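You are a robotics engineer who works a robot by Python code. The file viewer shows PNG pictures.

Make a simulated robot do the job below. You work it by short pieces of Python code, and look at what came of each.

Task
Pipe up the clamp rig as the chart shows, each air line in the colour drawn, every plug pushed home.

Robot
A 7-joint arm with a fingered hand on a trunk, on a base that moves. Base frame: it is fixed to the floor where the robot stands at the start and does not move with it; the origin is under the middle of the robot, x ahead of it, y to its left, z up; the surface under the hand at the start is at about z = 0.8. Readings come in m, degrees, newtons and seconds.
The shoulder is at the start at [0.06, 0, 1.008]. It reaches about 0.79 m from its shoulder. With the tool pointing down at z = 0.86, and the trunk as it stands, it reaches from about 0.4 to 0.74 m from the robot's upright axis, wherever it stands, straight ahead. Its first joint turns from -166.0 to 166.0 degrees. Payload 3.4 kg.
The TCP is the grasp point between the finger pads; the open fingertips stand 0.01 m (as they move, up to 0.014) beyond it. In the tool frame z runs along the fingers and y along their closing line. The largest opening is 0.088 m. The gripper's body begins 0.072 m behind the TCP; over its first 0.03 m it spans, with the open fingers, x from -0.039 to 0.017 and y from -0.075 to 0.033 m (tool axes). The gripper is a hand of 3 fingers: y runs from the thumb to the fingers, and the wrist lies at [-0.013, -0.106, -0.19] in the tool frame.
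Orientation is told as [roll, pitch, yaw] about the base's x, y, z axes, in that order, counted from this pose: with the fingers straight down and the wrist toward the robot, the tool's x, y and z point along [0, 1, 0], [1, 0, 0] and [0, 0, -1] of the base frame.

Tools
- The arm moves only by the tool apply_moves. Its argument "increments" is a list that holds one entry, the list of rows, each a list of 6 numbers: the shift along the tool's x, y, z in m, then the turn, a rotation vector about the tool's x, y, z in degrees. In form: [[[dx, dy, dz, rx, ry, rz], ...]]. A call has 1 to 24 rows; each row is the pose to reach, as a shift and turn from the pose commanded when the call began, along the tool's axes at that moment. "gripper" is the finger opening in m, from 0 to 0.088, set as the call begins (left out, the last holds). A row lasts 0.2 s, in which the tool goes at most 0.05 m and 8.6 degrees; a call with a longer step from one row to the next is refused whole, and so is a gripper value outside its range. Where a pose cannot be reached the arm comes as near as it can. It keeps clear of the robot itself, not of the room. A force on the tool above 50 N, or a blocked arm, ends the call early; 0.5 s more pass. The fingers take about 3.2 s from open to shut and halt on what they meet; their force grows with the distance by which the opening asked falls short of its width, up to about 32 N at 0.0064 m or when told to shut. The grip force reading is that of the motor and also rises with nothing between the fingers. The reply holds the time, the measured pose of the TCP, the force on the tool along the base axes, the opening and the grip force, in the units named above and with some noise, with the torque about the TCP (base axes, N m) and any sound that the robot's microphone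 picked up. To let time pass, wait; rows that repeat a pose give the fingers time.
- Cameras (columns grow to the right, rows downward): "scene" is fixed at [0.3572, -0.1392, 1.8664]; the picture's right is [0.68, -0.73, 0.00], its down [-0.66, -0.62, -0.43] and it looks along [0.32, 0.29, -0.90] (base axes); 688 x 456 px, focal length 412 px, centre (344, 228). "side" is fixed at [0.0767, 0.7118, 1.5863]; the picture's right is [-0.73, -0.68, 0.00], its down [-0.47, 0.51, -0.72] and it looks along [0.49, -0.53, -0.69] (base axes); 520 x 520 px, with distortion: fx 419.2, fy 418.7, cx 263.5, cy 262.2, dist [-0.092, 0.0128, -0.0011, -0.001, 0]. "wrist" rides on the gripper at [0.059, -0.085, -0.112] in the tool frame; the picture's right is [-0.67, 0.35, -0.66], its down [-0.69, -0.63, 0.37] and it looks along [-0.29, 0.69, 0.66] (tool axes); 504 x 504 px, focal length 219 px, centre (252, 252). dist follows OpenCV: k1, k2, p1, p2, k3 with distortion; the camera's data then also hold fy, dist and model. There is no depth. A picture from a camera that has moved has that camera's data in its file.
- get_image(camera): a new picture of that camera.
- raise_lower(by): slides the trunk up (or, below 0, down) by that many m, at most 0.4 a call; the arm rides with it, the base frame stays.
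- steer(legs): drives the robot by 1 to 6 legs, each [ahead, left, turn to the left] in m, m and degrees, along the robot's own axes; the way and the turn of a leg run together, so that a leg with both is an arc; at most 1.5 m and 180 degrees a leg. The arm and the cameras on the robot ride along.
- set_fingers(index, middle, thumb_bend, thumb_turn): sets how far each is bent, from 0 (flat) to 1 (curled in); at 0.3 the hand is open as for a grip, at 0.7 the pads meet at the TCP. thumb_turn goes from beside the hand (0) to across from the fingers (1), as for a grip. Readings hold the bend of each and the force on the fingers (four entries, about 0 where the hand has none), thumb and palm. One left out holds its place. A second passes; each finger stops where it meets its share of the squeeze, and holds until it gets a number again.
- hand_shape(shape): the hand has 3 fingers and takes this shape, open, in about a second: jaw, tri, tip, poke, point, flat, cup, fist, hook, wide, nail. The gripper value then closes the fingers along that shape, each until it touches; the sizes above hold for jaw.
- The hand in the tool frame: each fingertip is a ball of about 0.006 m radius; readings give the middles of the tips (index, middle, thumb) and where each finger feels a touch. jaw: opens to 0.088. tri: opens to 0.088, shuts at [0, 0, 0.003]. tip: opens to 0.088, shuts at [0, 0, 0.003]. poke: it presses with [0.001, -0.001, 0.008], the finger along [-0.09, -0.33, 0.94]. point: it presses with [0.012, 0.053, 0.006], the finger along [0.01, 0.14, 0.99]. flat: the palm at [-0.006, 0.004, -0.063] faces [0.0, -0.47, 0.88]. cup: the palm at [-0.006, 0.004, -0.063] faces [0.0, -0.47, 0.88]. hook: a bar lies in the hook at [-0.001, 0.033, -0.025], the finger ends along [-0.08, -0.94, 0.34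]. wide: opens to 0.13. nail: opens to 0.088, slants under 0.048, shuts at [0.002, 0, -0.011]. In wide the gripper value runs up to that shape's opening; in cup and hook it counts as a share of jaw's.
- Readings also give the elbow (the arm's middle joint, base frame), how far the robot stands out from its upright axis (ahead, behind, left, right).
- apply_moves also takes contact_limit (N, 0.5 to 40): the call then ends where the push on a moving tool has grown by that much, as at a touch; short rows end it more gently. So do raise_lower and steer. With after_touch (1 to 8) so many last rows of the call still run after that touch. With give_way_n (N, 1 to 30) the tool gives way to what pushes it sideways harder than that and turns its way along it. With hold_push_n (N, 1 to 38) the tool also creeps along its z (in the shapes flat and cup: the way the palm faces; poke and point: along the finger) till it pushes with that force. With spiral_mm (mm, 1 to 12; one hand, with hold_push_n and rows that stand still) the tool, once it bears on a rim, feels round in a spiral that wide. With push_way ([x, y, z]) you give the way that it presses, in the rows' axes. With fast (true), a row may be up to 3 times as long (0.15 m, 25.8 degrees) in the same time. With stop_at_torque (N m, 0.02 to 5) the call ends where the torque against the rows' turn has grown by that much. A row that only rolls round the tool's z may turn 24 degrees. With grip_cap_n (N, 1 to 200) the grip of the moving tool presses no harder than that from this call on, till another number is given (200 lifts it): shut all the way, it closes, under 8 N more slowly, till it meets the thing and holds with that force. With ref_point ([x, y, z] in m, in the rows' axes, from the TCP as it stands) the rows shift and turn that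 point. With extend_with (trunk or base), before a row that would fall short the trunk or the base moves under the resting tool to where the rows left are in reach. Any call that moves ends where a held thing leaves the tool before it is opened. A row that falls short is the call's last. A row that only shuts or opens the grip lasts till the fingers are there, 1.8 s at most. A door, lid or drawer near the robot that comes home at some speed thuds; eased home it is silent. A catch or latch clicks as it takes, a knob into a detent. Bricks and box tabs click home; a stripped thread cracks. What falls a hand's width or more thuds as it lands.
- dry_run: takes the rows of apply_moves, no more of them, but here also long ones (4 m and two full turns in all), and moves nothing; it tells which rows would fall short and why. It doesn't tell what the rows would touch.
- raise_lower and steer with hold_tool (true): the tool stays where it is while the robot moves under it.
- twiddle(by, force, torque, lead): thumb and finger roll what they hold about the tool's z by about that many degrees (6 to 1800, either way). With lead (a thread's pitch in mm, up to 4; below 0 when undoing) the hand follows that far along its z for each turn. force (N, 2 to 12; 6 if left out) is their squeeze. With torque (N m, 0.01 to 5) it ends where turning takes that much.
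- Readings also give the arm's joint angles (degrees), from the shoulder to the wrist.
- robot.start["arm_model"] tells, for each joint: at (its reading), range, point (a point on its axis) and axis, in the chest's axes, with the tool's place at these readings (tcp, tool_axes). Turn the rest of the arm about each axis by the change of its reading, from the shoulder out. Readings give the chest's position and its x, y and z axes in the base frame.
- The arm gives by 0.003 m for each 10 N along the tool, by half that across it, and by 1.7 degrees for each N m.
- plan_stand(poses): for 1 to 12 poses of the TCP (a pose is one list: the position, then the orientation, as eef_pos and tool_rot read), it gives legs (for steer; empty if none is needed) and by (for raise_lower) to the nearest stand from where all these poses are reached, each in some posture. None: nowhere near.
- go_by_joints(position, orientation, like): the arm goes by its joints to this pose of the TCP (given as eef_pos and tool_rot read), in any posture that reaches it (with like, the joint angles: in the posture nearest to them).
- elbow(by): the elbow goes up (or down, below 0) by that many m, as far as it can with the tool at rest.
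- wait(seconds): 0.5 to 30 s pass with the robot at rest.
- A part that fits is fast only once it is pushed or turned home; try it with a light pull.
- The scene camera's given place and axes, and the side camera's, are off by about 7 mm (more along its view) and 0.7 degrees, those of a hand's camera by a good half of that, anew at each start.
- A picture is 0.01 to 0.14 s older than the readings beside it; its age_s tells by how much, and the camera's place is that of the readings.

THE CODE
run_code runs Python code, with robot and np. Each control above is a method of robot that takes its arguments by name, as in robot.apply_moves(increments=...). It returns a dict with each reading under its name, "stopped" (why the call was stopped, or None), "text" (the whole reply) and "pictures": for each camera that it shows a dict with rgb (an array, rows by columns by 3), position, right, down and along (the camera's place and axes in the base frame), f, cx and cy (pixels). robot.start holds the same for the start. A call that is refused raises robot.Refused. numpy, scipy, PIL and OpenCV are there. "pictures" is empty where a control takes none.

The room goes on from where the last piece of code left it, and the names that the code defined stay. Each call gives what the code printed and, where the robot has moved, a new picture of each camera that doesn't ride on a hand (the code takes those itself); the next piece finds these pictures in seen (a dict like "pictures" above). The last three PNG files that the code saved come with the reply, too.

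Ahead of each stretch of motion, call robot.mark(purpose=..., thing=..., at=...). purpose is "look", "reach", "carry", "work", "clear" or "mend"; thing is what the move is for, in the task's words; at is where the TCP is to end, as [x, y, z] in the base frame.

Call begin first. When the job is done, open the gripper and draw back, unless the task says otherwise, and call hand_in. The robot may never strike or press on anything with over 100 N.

Request:
begin()

```text
The code runs in /workdir/runs/start0.
clock: 0.0
eef_pos: [0.4512, -0.0624, 1.101]
tool_rot: [0.0, 0.1, 0.0]
contact_force: [0.1, 0.4, 0.2]
torque: [0.05, -0.01, -0.01]
grip_width: 0.0874
gripper_force: 0.1
shape: jaw
bend: [0.3, 0.3, 0.3, 0.97]
finger forces: [0.1, 0.1, 0.1, 0.1, 0.0, 0.0]
fingertips: [[0.0046, 0.0487, 0.002], [-0.0091, 0.0501, 0.0034], [0.0001, -0.0499, 0.001]]
joint angles: [7.3, -11.1, -6.4, 103.6, 9.1, 51.7, -17.3]
elbow: [0.0429, -0.0034, 1.2692]
trunk travel left (down, up): [-0.481, 0.109]
robot x, y, heading: [-0.001, 0.0001, -0.2]
stands out: [0.515, 0.245, 0.253, 0.236]
chest position: [-0.0001, 0.0008, 1.0075]
chest axes: [[1.0, 0.0, 0.0006], [0.0, 1.0, -0.0005], [-0.0006, 0.0005, 1.0]]
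at 0 s; pictures: scene, side
```

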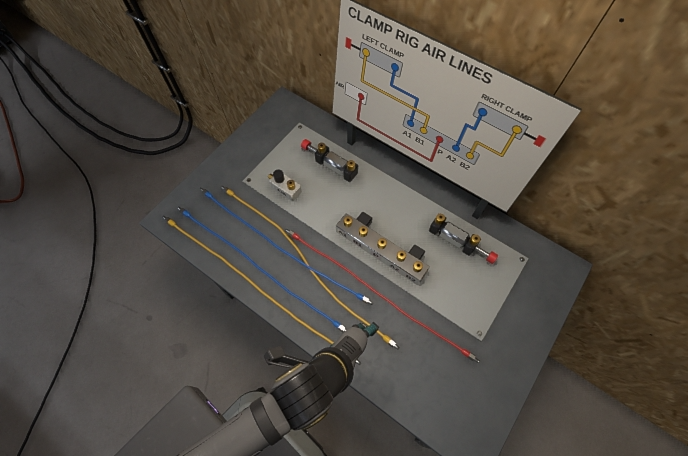

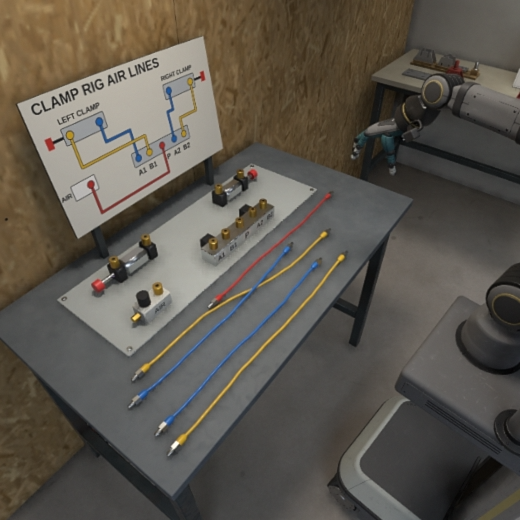

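```python
from PIL import Image
import cv2
print(robot.start.keys())
print(robot.start['arm_model'])
P={}
for c in ['scene','side','wrist']:
    r=robot.get_image(camera=c)
    p=r['pictures'][c]; P[c]=p
    print(c,{k:v for k,v in p.items() if k!='rgb'})
def crop(p,x0,y0,x1,y1,s,name):
    a=p['rgb'] if isinstance(p,dict) else p
    im=Image.fromarray(np.clip(a,0,255).astype(np.uint8)).crop((x0,y0,x1,y1)).resize((int((x1-x0)*s),int((y1-y0)*s)),Image.BICUBIC); im.save(name)
crop(P['scene'],320,0,600,220,4,'a.png')
crop(P['scene'],140,110,540,380,3.5,'b.png')
crop(P['wrist'],0,0,504,504,2,'c.png')
```

```text
dict_keys(['stopped', 'text', 'clock', 'eef_pos', 'tool_rot', 'contact_force', 'torque', 'grip_width', 'gripper_force', 'shape', 'bend', 'finger forces', 'fingertips', 'joint angles', 'elbow', 'trunk travel left (down, up)', 'robot x, y, heading', 'stands out', 'chest position', 'chest axes', 'pictures', 'arm_model'])
{'at': [7.34, -11.08, -6.37, 103.57, 9.12, 51.67, -17.34], 'range': [[-164.0, 164.0], [-84.0, 118.0], [-147.0, 147.0], [2.0, 147.0], [-164.0, 164.0], [-115.0, 115.0], [-172.0, 172.0]], 'point': [[0.0605, -0.0004, -0.1532], [0.0606, -0.0005, 0.0003], [0.0457, 0.0014, 0.077], [0.0437, -0.0022, 0.2624], [0.1416, -0.0266, 0.2921], [0.3468, -0.076, 0.2825], [0.3888, -0.0759, 0.2266]], 'axis': [[-0.0006, 0.0005, -1.0], [0.1277, 0.9918, 0.0004], [-0.19, 0.0241, 0.9815], [0.235, 0.9718, 0.0216], [0.9712, -0.2338, -0.0453], [0.2382, 0.9545, 0.1796], [0.6013, 0.0003, -0.799]], 'slides': [False, False, False, False, False, False, False], 'tcp': [0.4525, -0.0632, 0.0927], 'tool_axes': [[0.0001, 1.0, 0.0005], [1.0, -0.0001, -0.0006], [-0.0006, 0.0005, -1.0]]}
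scene {'position': array([ 0.3572, -0.1392,  1.8664]), 'right': array([ 0.682 , -0.7313,  0.    ]), 'down': array([-0.6596, -0.6151, -0.4319]), 'along': array([ 0.3159,  0.2946, -0.9019]), 'f': 412.1, 'cx': 344.0, 'cy': 228.0, 'age_s': 0.079}
side {'position': array([0.0767, 0.7118, 1.5863]), 'right': array([-0.7346, -0.6785,  0.    ]), 'down': array([-0.4706,  0.5095, -0.7204]), 'along': array([ 0.4888, -0.5292, -0.6936]), 'f': 419.2, 'cx': 263.5, 'cy': 262.2, 'fy': 418.7, 'dist': array([-0.092 ,  0.0128, -0.0011, -0.001 ,  0.    ]), 'model': 'radial', 'age_s': 0.051}
wrist {'position': array([ 0.3667, -0.0026,  1.2131]), 'right': array([ 0.3472, -0.6705,  0.6556]), 'down': array([-0.6294, -0.6849, -0.3672]), 'along': array([ 0.6953, -0.2851, -0.6597]), 'f': 218.9, 'cx': 252.0, 'cy': 252.0, 'age_s': 0.053}
at 0 s; pictures: a.png, b.png, c.png
```

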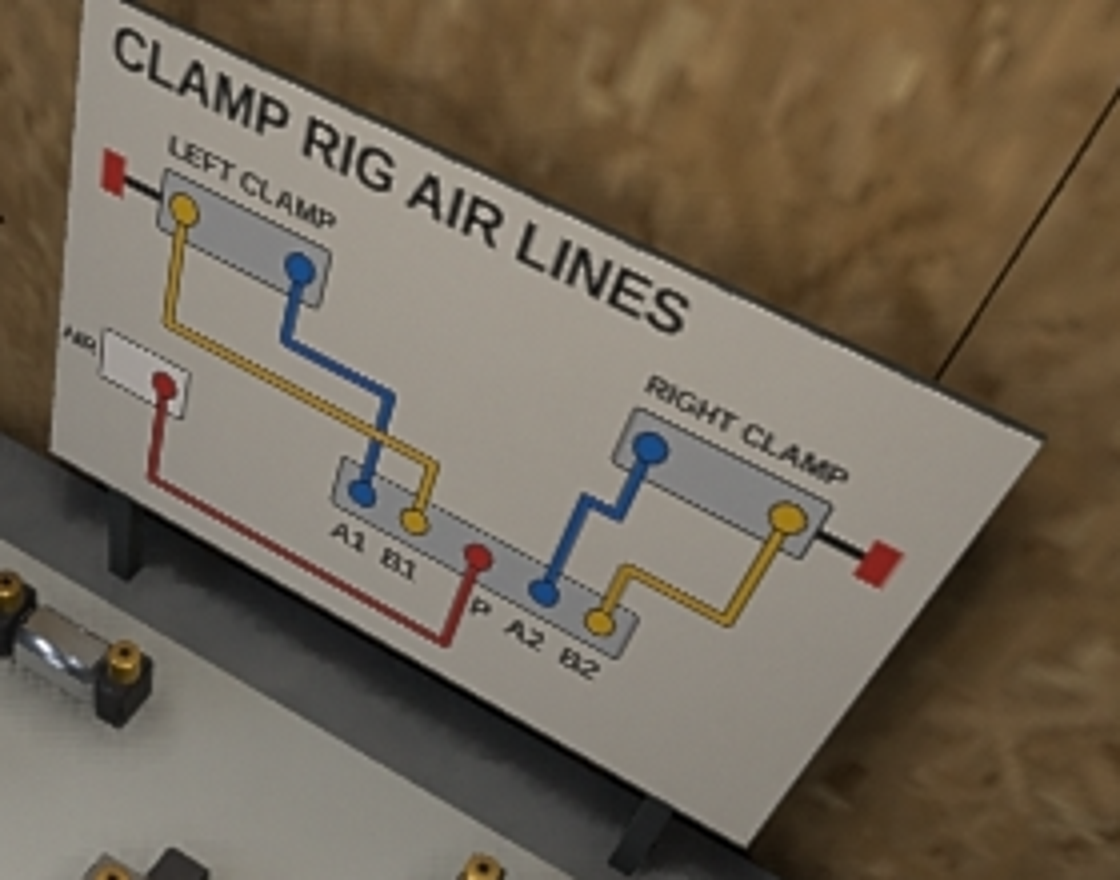

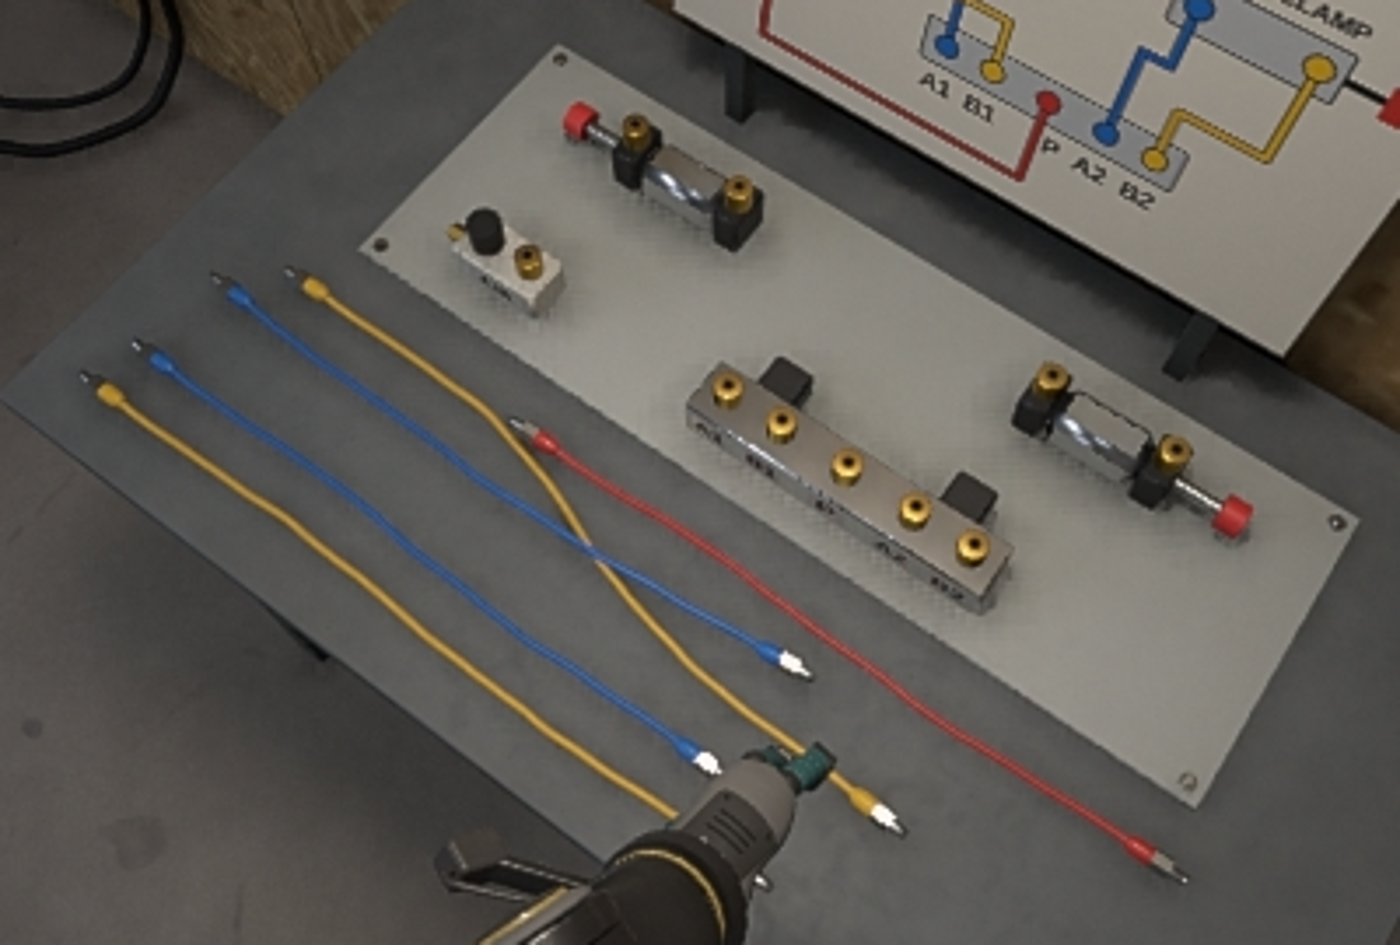

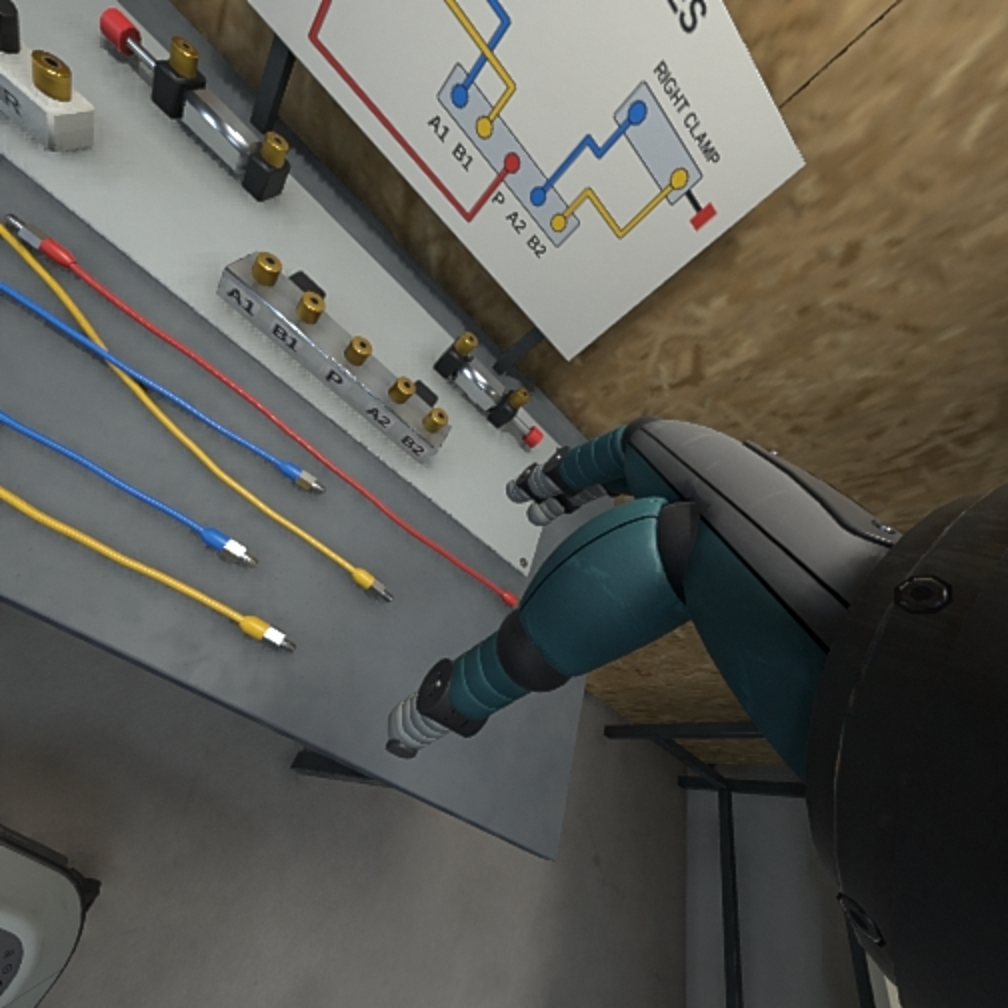

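```python
def snap(c,n=6):
    acc=None;ps=[]
    for i in range(n):
        r=robot.get_image(camera=c); p=r['pictures'][c]; ps.append(p)
        acc=p['rgb'].astype(float) if acc is None else acc+p['rgb']
    q=dict(ps[-1]); q['rgb']=acc/n
    for k in ['position','right','down','along']:
        q[k]=np.mean([p[k] for p in ps],0)
    q['r']={k:v for k,v in r.items() if k!='pictures'}
    return q
P0={c:snap(c,8) for c in ['scene','side','wrist']}
print(P0['wrist']['r'])
crop(P0['side'],50,150,370,470,4,'a.png')
crop(P0['side'],190,155,360,275,8,'b.png')
crop(P0['side'],50,220,230,470,6,'c.png')
```

```text
{'stopped': None, 'text': 'taken', 'taken': ''}
at 0 s; pictures: a.png, b.png, c.png
```

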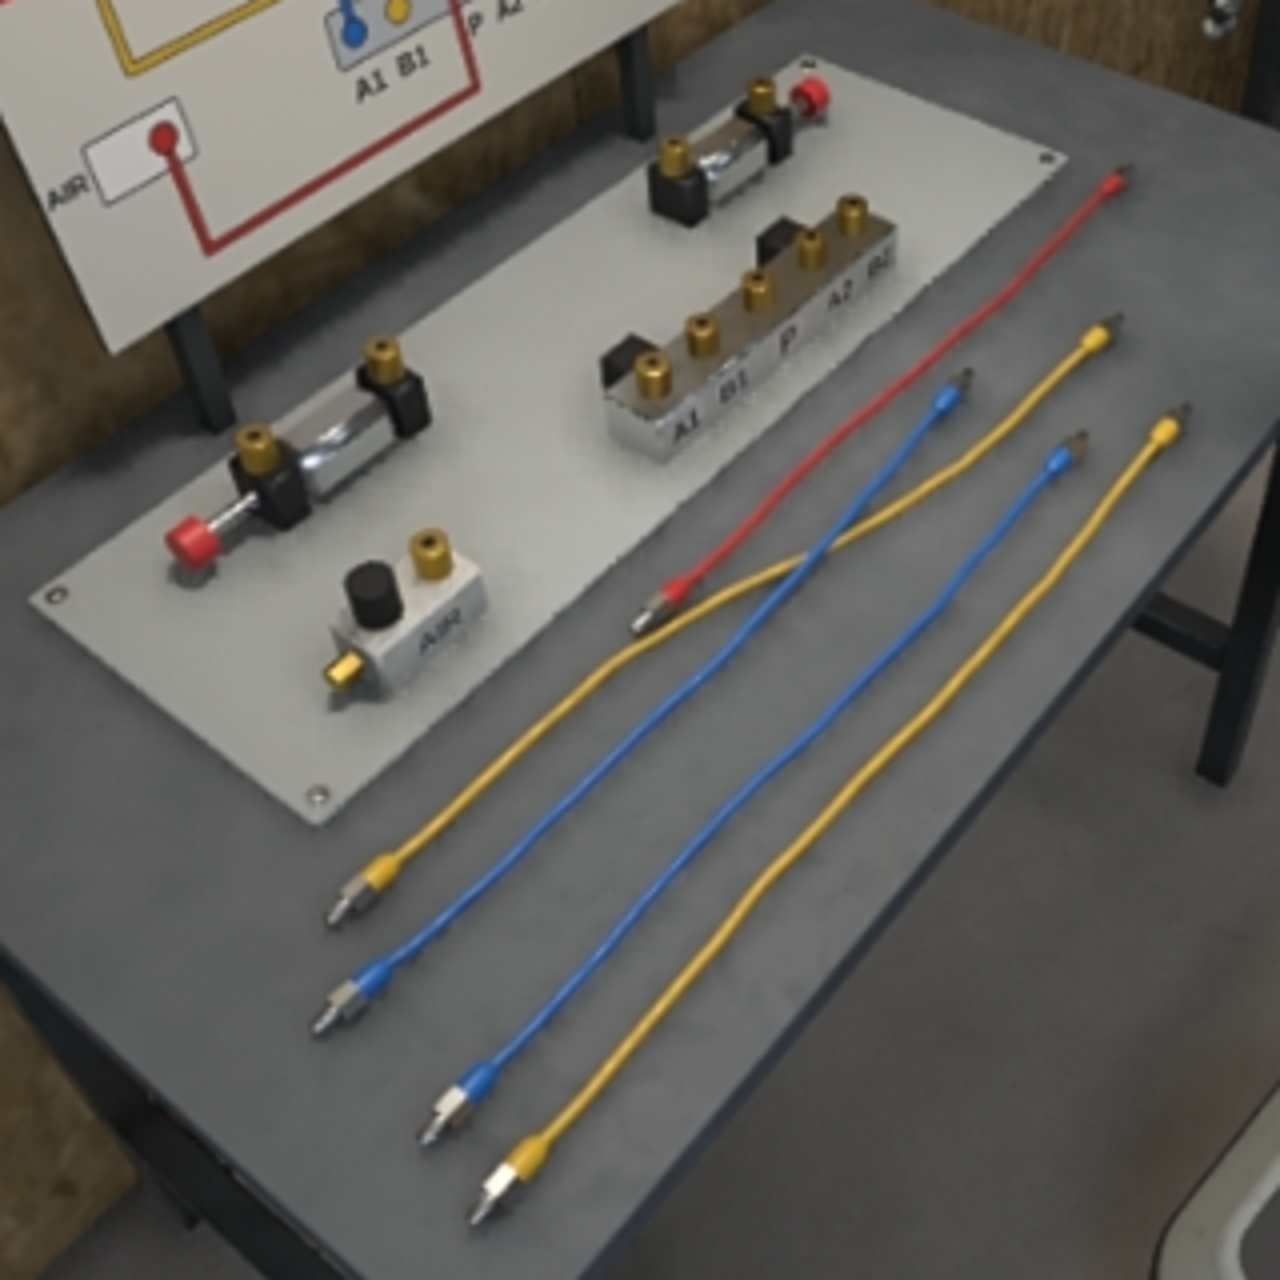

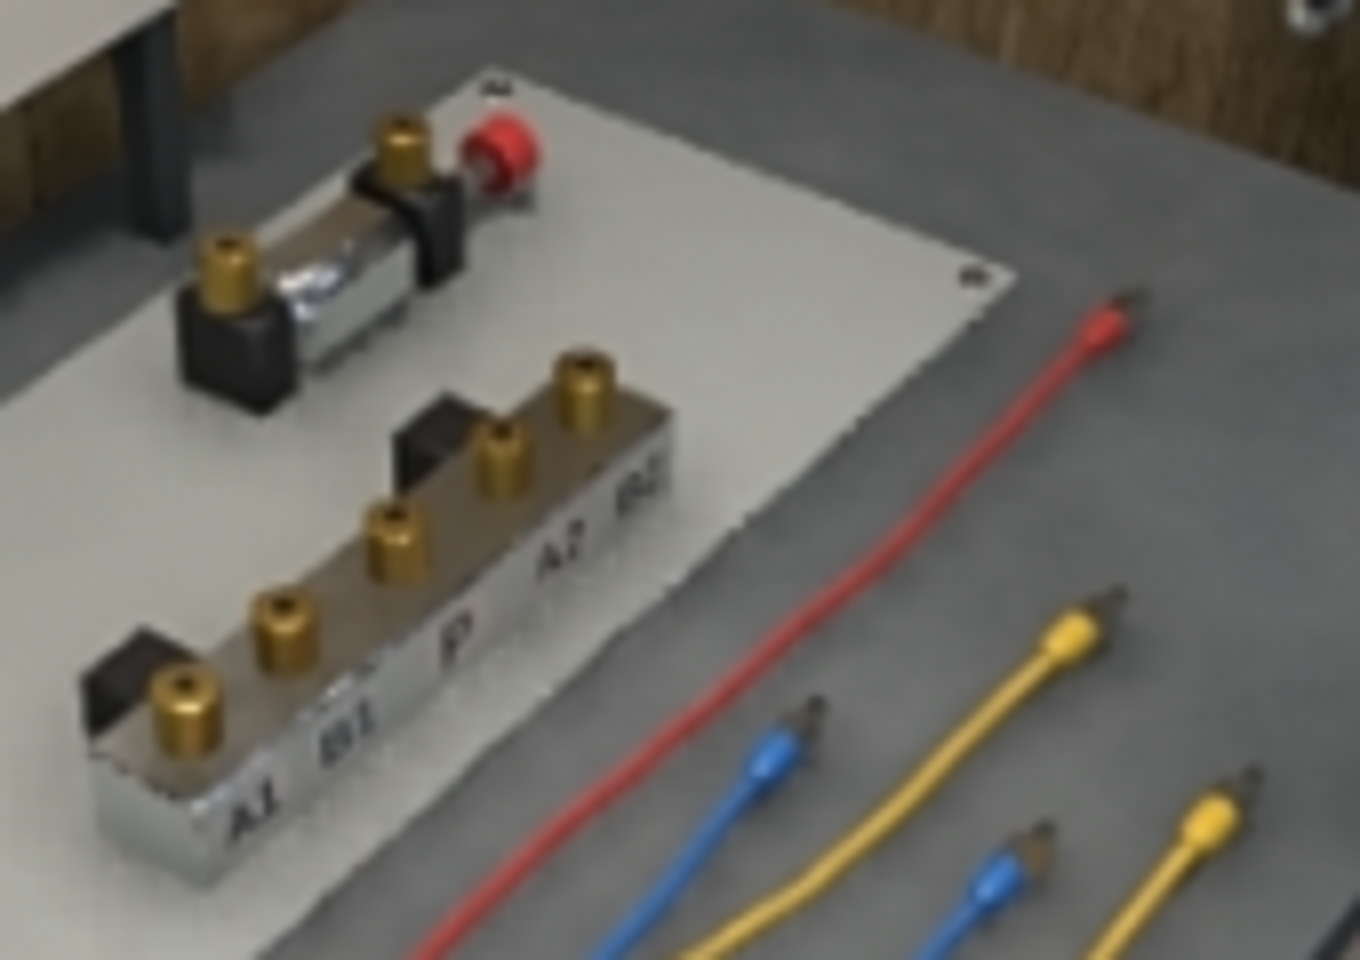

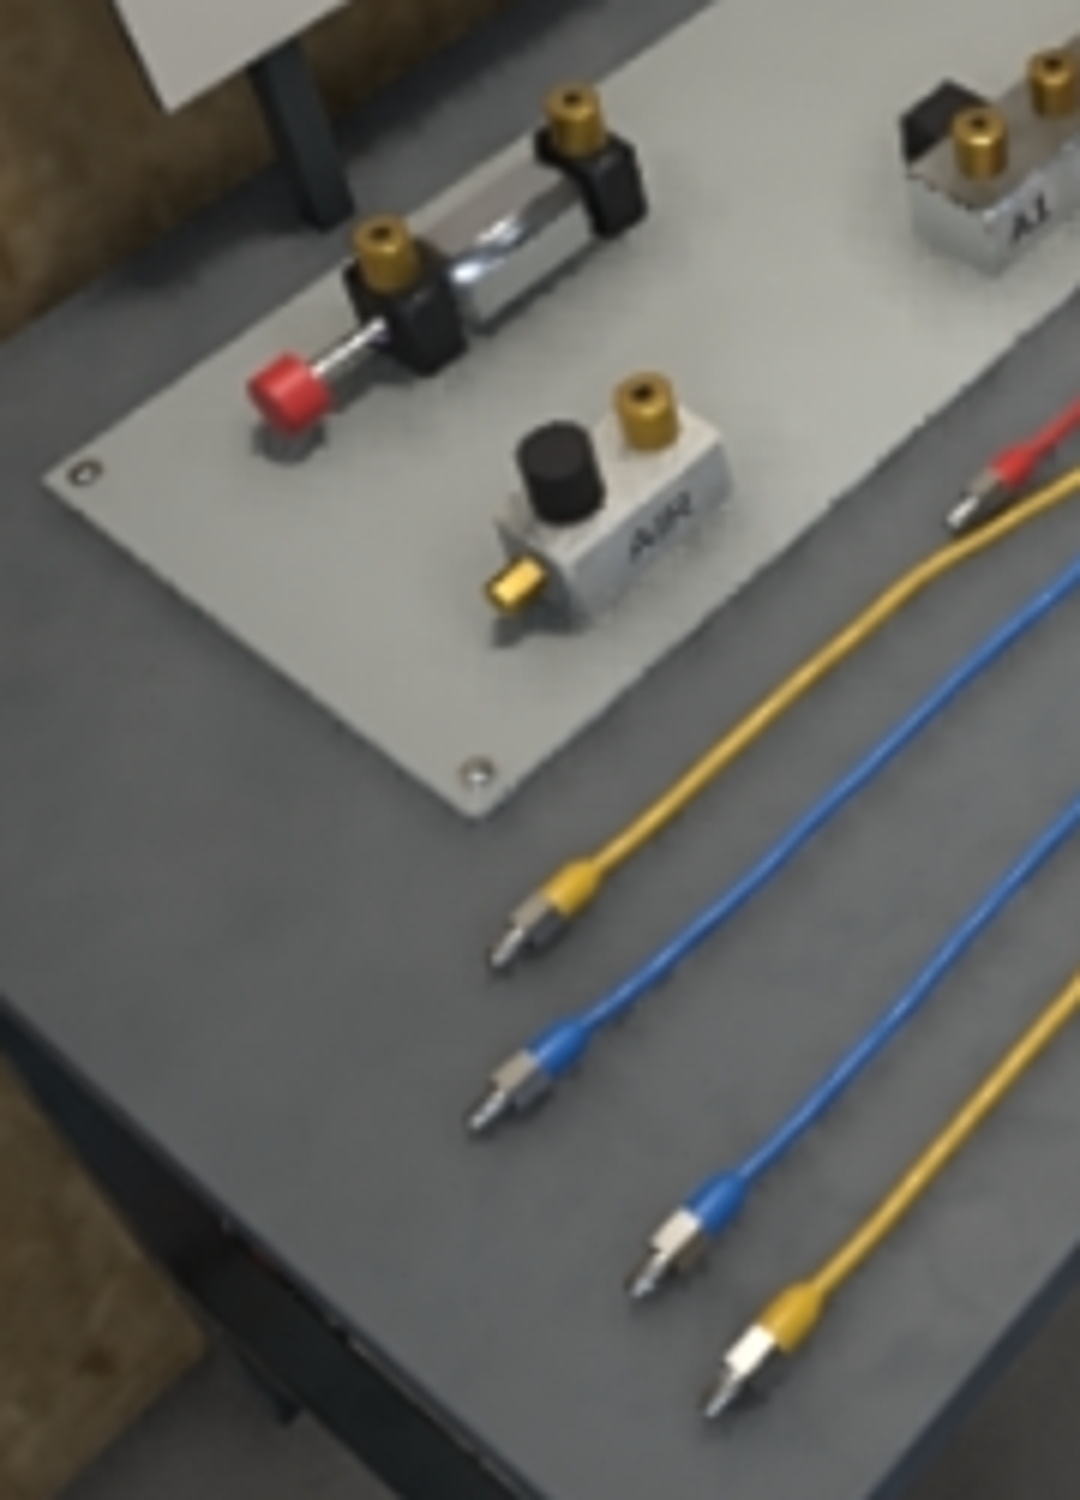

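```python
from scipy.spatial.transform import Rotation as Rot
from scipy.optimize import least_squares
np.set_printoptions(precision=4,suppress=True,linewidth=160)
def camR(p):
    M=np.array([p['right'],p['down'],p['along']]).T
    U,_,Vt=np.linalg.svd(M); return U@Vt
def proj(p,X):
    X=np.asarray(X,float); c=(X-p['position'])@camR(p)
    x=c[...,0]/c[...,2]; y=c[...,1]/c[...,2]
    if 'dist' in p:
        k1,k2,p1,p2,k3=p['dist']; r2=x*x+y*y; k=1+k1*r2+k2*r2**2+k3*r2**3
        x,y=x*k+2*p1*x*y+p2*(r2+2*x*x), y*k+p1*(r2+2*y*y)+2*p2*x*y
    return np.stack([p['f']*x+p['cx'],p.get('fy',p['f'])*y+p['cy']],-1)
def ray(p,uv):
    x=(uv[0]-p['cx'])/p['f']; y=(uv[1]-p['cy'])/p.get('fy',p['f'])
    if 'dist' in p:
        x,y=cv2.undistortPoints(np.array([[[x,y]]],float),np.eye(3),np.array(p['dist']))[0,0]
    d=camR(p)@np.array([x,y,1.]); return d/np.linalg.norm(d)
def onz(p,uv,z):
    d=ray(p,uv); return p['position']+d*(z-p['position'][2])/d[2]
def tri(obs):
    A=np.zeros((3,3));b=np.zeros(3)
    for p,uv in obs:
        d=ray(p,uv);M=np.eye(3)-np.outer(d,d);A+=M;b+=M@p['position']
    X=np.linalg.solve(A,b)
    X=least_squares(lambda X:np.concatenate([proj(p,X)-uv for p,uv in obs]),X).x
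    return X,[np.round(proj(p,X)-uv,1) for p,uv in obs]
def tiles(p,pts,h=10,s=12,name='a.png',cols=5,marks=None,gain=1.0):
    a=np.clip(p['rgb']*gain,0,255).astype(np.uint8); T=[]
    for k,uv in pts.items():
        M=np.array([[s,0,-(uv[0]-h-0.5)*s-0.5],[0,s,-(uv[1]-h-0.5)*s-0.5]],float)
        t=cv2.warpAffine(a,M,(int(2*h*s),int(2*h*s)),flags=cv2.INTER_CUBIC)
        cv2.drawMarker(t,(int(h*s),int(h*s)),(0,255,0),cv2.MARKER_CROSS,9,1)
        cv2.putText(t,k,(3,16),cv2.FONT_HERSHEY_SIMPLEX,0.55,(0,255,255),1); T.append(t)
    while len(T)%cols: T.append(T[0]*0)
    Image.fromarray(np.vstack([np.hstack(T[i:i+cols]) for i in range(0,len(T),cols)])).save(name)
def un(d,x0,y0,s): return {k:np.array([v[0]/s+x0,v[1]/s+y0]) for k,v in d.items()}
O={}
O['scene']=un(dict(LY=(635,125),LB=(738,187),AIR=(527,257),A1=(728,384),B1=(781,420),P=(848,463),A2=(915,506),B2=(973,544),RB=(1052,374),RY=(1175,447),s1=(560,59),s2=(380,245),s3=(1337,522),s4=(1188,781)),140,110,3.5)
O['side']={**un(dict(A1=(185,683),B1=(283,605),P=(394,515),A2=(502,431),B2=(585,364),RB=(227,244),RY=(402,127),s3=(496,87),s4=(973,276)),190,155,8),**un(dict(LY=(381,233),LB=(572,101),AIR=(643,393),s1=(84,472),s2=(477,773)),50,220,6)}
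O['wrist']=un(dict(LY=(183,45),LB=(276,139),AIR=(50,62),A1=(267,261),B1=(312,300),P=(361,345),A2=(404,384),B2=(438,415),RB=(468,339),RY=(521,395),s4=(524,563)),0,0,2)
for k in O['scene']:
    print(k,*tri([(P0[c],O[c][k]) for c in O if k in O[c]]))
tiles(P0['scene'],O['scene'],8,16,'a.png');tiles(P0['side'],O['side'],8,16,'b.png');tiles(P0['wrist'],O['wrist'],8,16,'c.png')
```

```text
LY [0.8605 0.4137 0.8736] [array([ 1.9, -0.1]), array([0.4, 0.4]), array([-0.7, -0.4])]
LB [0.8721 0.3082 0.874 ] [array([1.5, 0.1]), array([0.3, 0. ]), array([-0.9, -0.3])]
AIR [0.7119 0.3905 0.8673] [array([ 2.1, -0.6]), array([0.5, 0.2]), array([-0.8, -0.1])]
A1 [0.7331 0.1937 0.8677] [array([0.8, 0.4]), array([0.3, 0.7]), array([ 0.1, -0.7])]
B1 [0.7386 0.1439 0.8684] [array([ 0.7, -0. ]), array([0.4, 0.4]), array([-0.2, -0.4])]
P [0.7464 0.0836 0.8671] [array([0.5, 0. ]), array([0.5, 0.5]), array([-0. , -0.5])]
A2 [0.7525 0.0247 0.8679] [array([0. , 0.2]), array([0.1, 0.5]), array([ 0.4, -0.4])]
B2 [ 0.7585 -0.0254  0.8673] [array([-0. ,  0.2]), array([0.1, 0.6]), array([ 0.5, -0.4])]
RB [0.9073 0.015  0.8719] [array([0.3, 0.7]), array([-0.1,  0.7]), array([ 0.4, -0.9])]
RY [ 0.9213 -0.0911  0.8693] [array([0.2, 1.2]), array([-0.4,  0.7]), array([ 0.6, -1.2])]
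s1 [0.8943 0.5545 0.814 ] [array([ 0.1, -0.5]), array([0.3, 0.2])]
s2 [0.6504 0.5258 0.8122] [array([ 0.2, -0.9]), array([0.6, 0.3])]
s3 [ 0.9913 -0.2164  0.8076] [array([-0.1,  0.4]), array([-0.4, -0.2])]
s4 [ 0.7467 -0.2481  0.8029] [array([0.1, 0.6]), array([0. , 0.1]), array([-0. , -0.7])]
at 0 s; pictures: a.png, b.png, c.png
```

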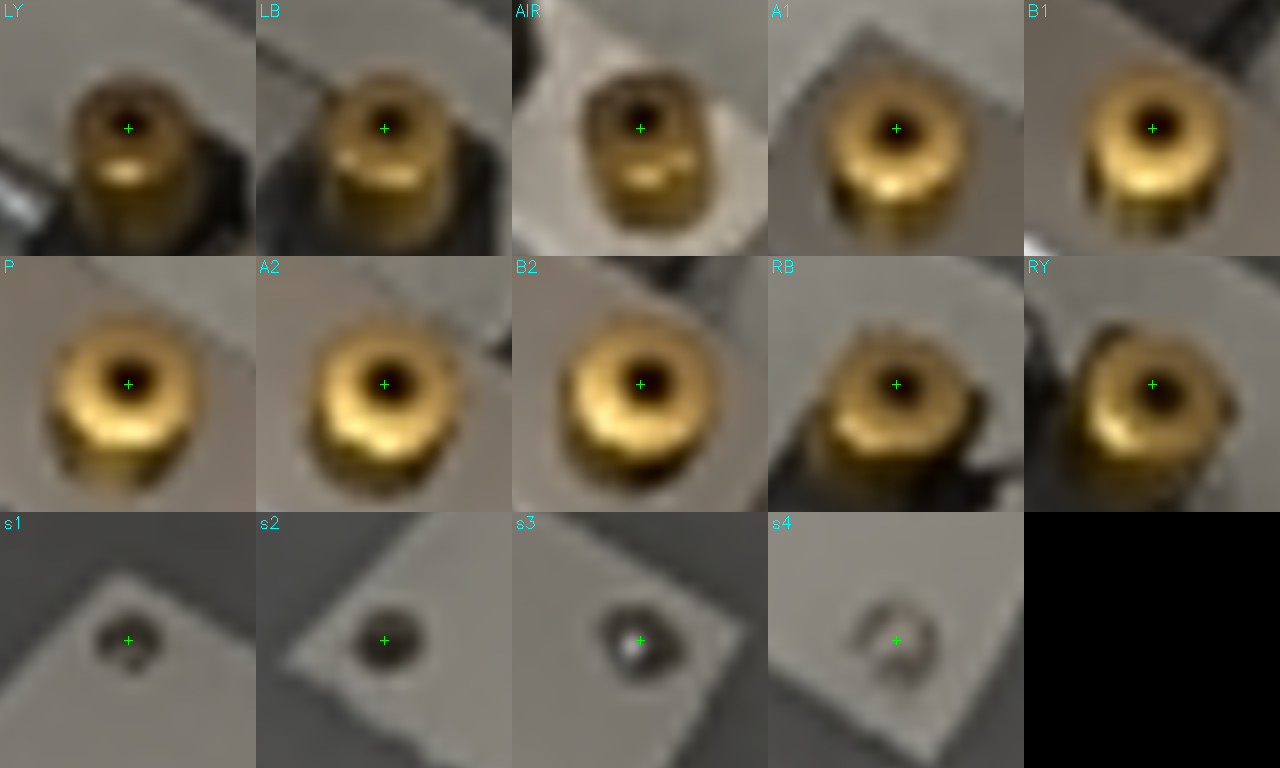

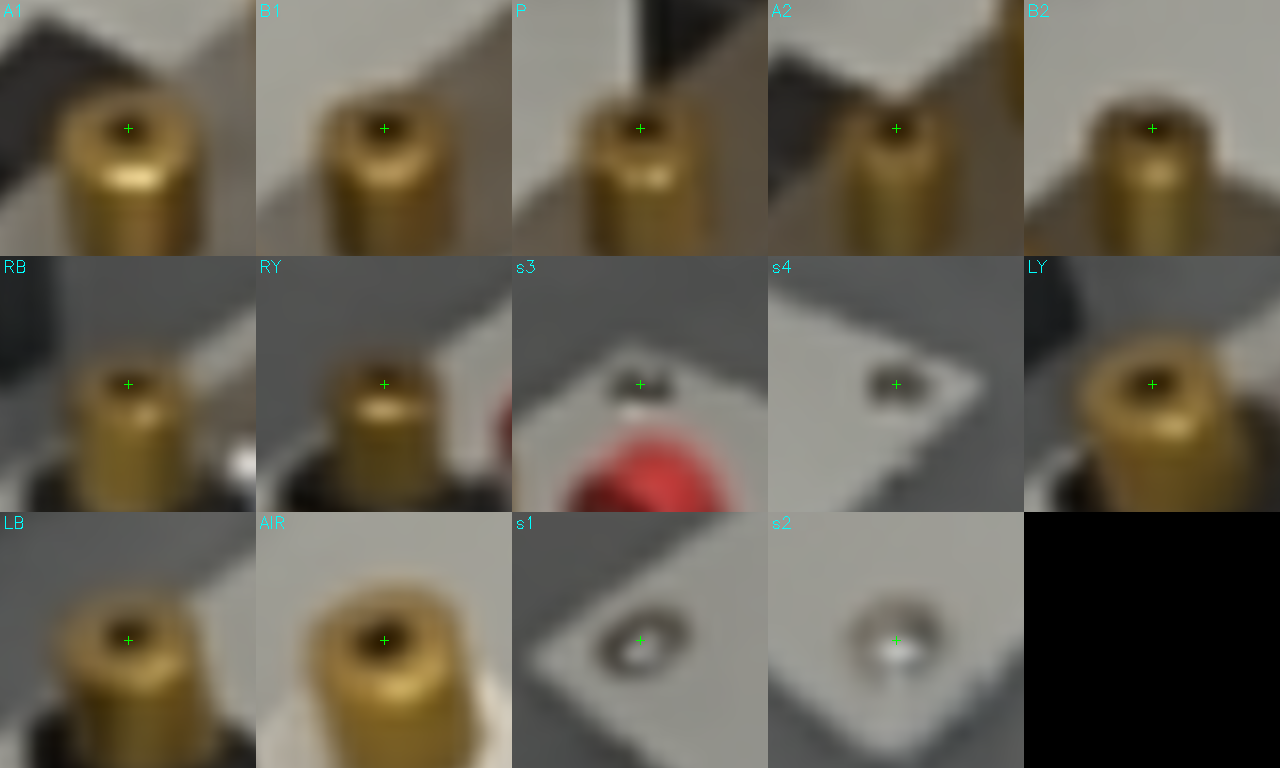

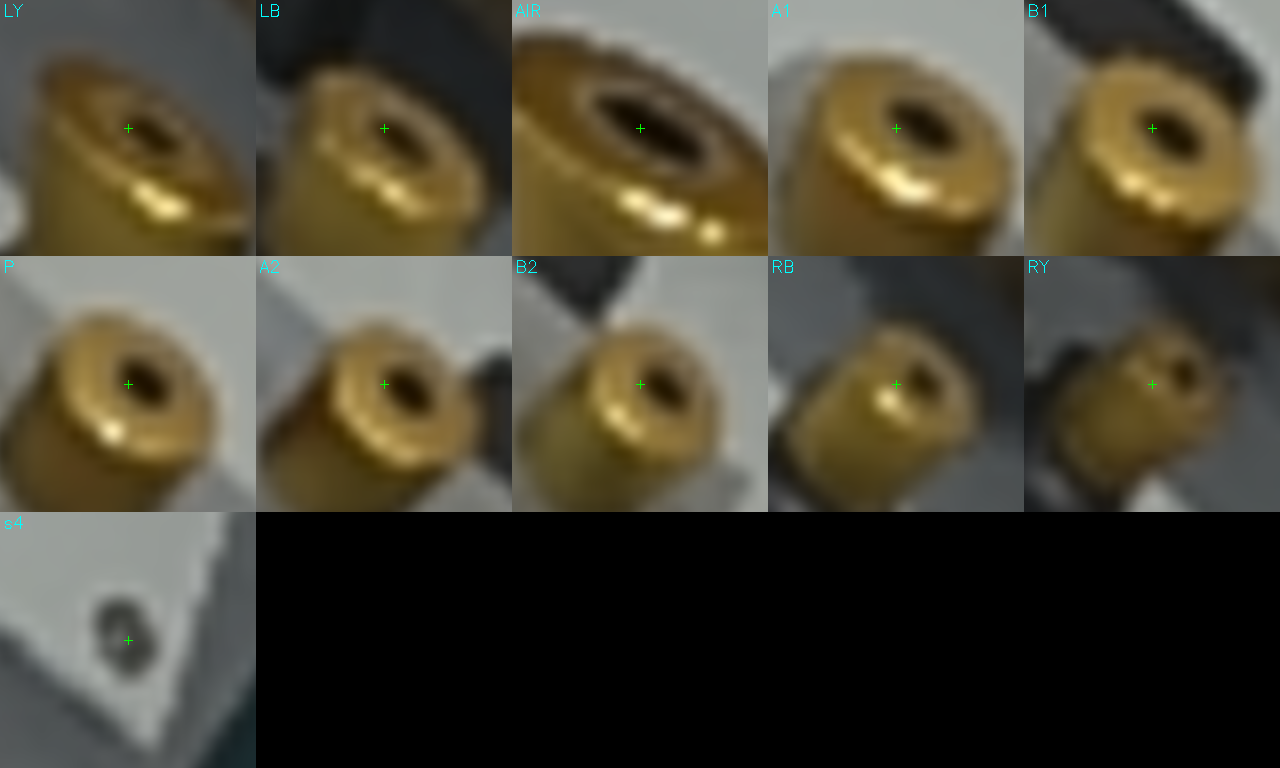

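```python
from scipy import ndimage as ndi
def darkc(p,uv,r=3.0,s=8):
    # centre of the dark bore near uv
    h=r*2+2
    M=np.array([[s,0,-(uv[0]-h-0.5)*s-0.5],[0,s,-(uv[1]-h-0.5)*s-0.5]],float)
    n=int(2*h*s)
    t=cv2.warpAffine(p['rgb'][...,0].astype(np.float32),M,(n,n),flags=cv2.INTER_CUBIC)
    yy,xx=np.mgrid[:n,:n]; rr=np.hypot(xx+.5-h*s,yy+.5-h*s)/s
    g=ndi.gaussian_filter(t,s*0.5); g[rr>r]=999
    i=np.unravel_index(np.argmin(g),g.shape)
    r2=np.hypot(xx-i[1],yy-i[0])/s
    bg=np.median(t[(r2>r*0.8)&(r2<r*1.1)]); th=t[i]+0.5*(bg-t[i])
    L,_=ndi.label(t<th); m=L==L[i]
    w=(th-t)*m
    return np.array([((xx+.5)*w).sum()/w.sum()/s-h+uv[0],((yy+.5)*w).sum()/w.sum()/s-h+uv[1]])
PORTS=['LY','LB','AIR','A1','B1','P','A2','B2','RB','RY']
for c in ['scene','wrist']:
    for k in PORTS:
        n=darkc(P0[c],O[c][k],2.5 if c=='scene' else (5 if k=='AIR' else 2.8)); print(c,k,n-O[c][k]); 
        if np.linalg.norm(n-O[c][k])<2.5: O[c][k]=n
crop(P0['wrist'],90,220,210,340,10,'a.png')
crop(P0['scene'],150,175,310,250,8,'b.png')
crop(P0['side'],300,60,520,520,3,'c.png')
```

```text
scene LY [ 0.1115 -0.3222]
scene LB [ 0.3193 -0.3339]
scene AIR [ 0.0995 -0.6019]
scene A1 [0.1223 0.2013]
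scene B1 [ 0.3456 -0.2291]
scene P [ 0.1651 -0.2657]
scene A2 [ 0.4048 -0.0678]
scene B2 [ 0.5676 -0.1284]
scene RB [0.3313 0.1605]
scene RY [0.563  0.6112]
wrist LY [1.5224 0.4933]
wrist LB [1.0124 0.7701]
wrist AIR [0.7964 0.1221]
wrist A1 [ 1.757  -0.0761]
wrist B1 [1.3005 0.4466]
wrist P [ 1.029  -0.0382]
wrist A2 [1.5705 0.448 ]
wrist B2 [1.5623 0.3254]
wrist RB [ 1.7135 -0.0751]
wrist RY [ 2.0964 -0.623 ]
at 0 s; pictures: a.png, b.png, c.png
```

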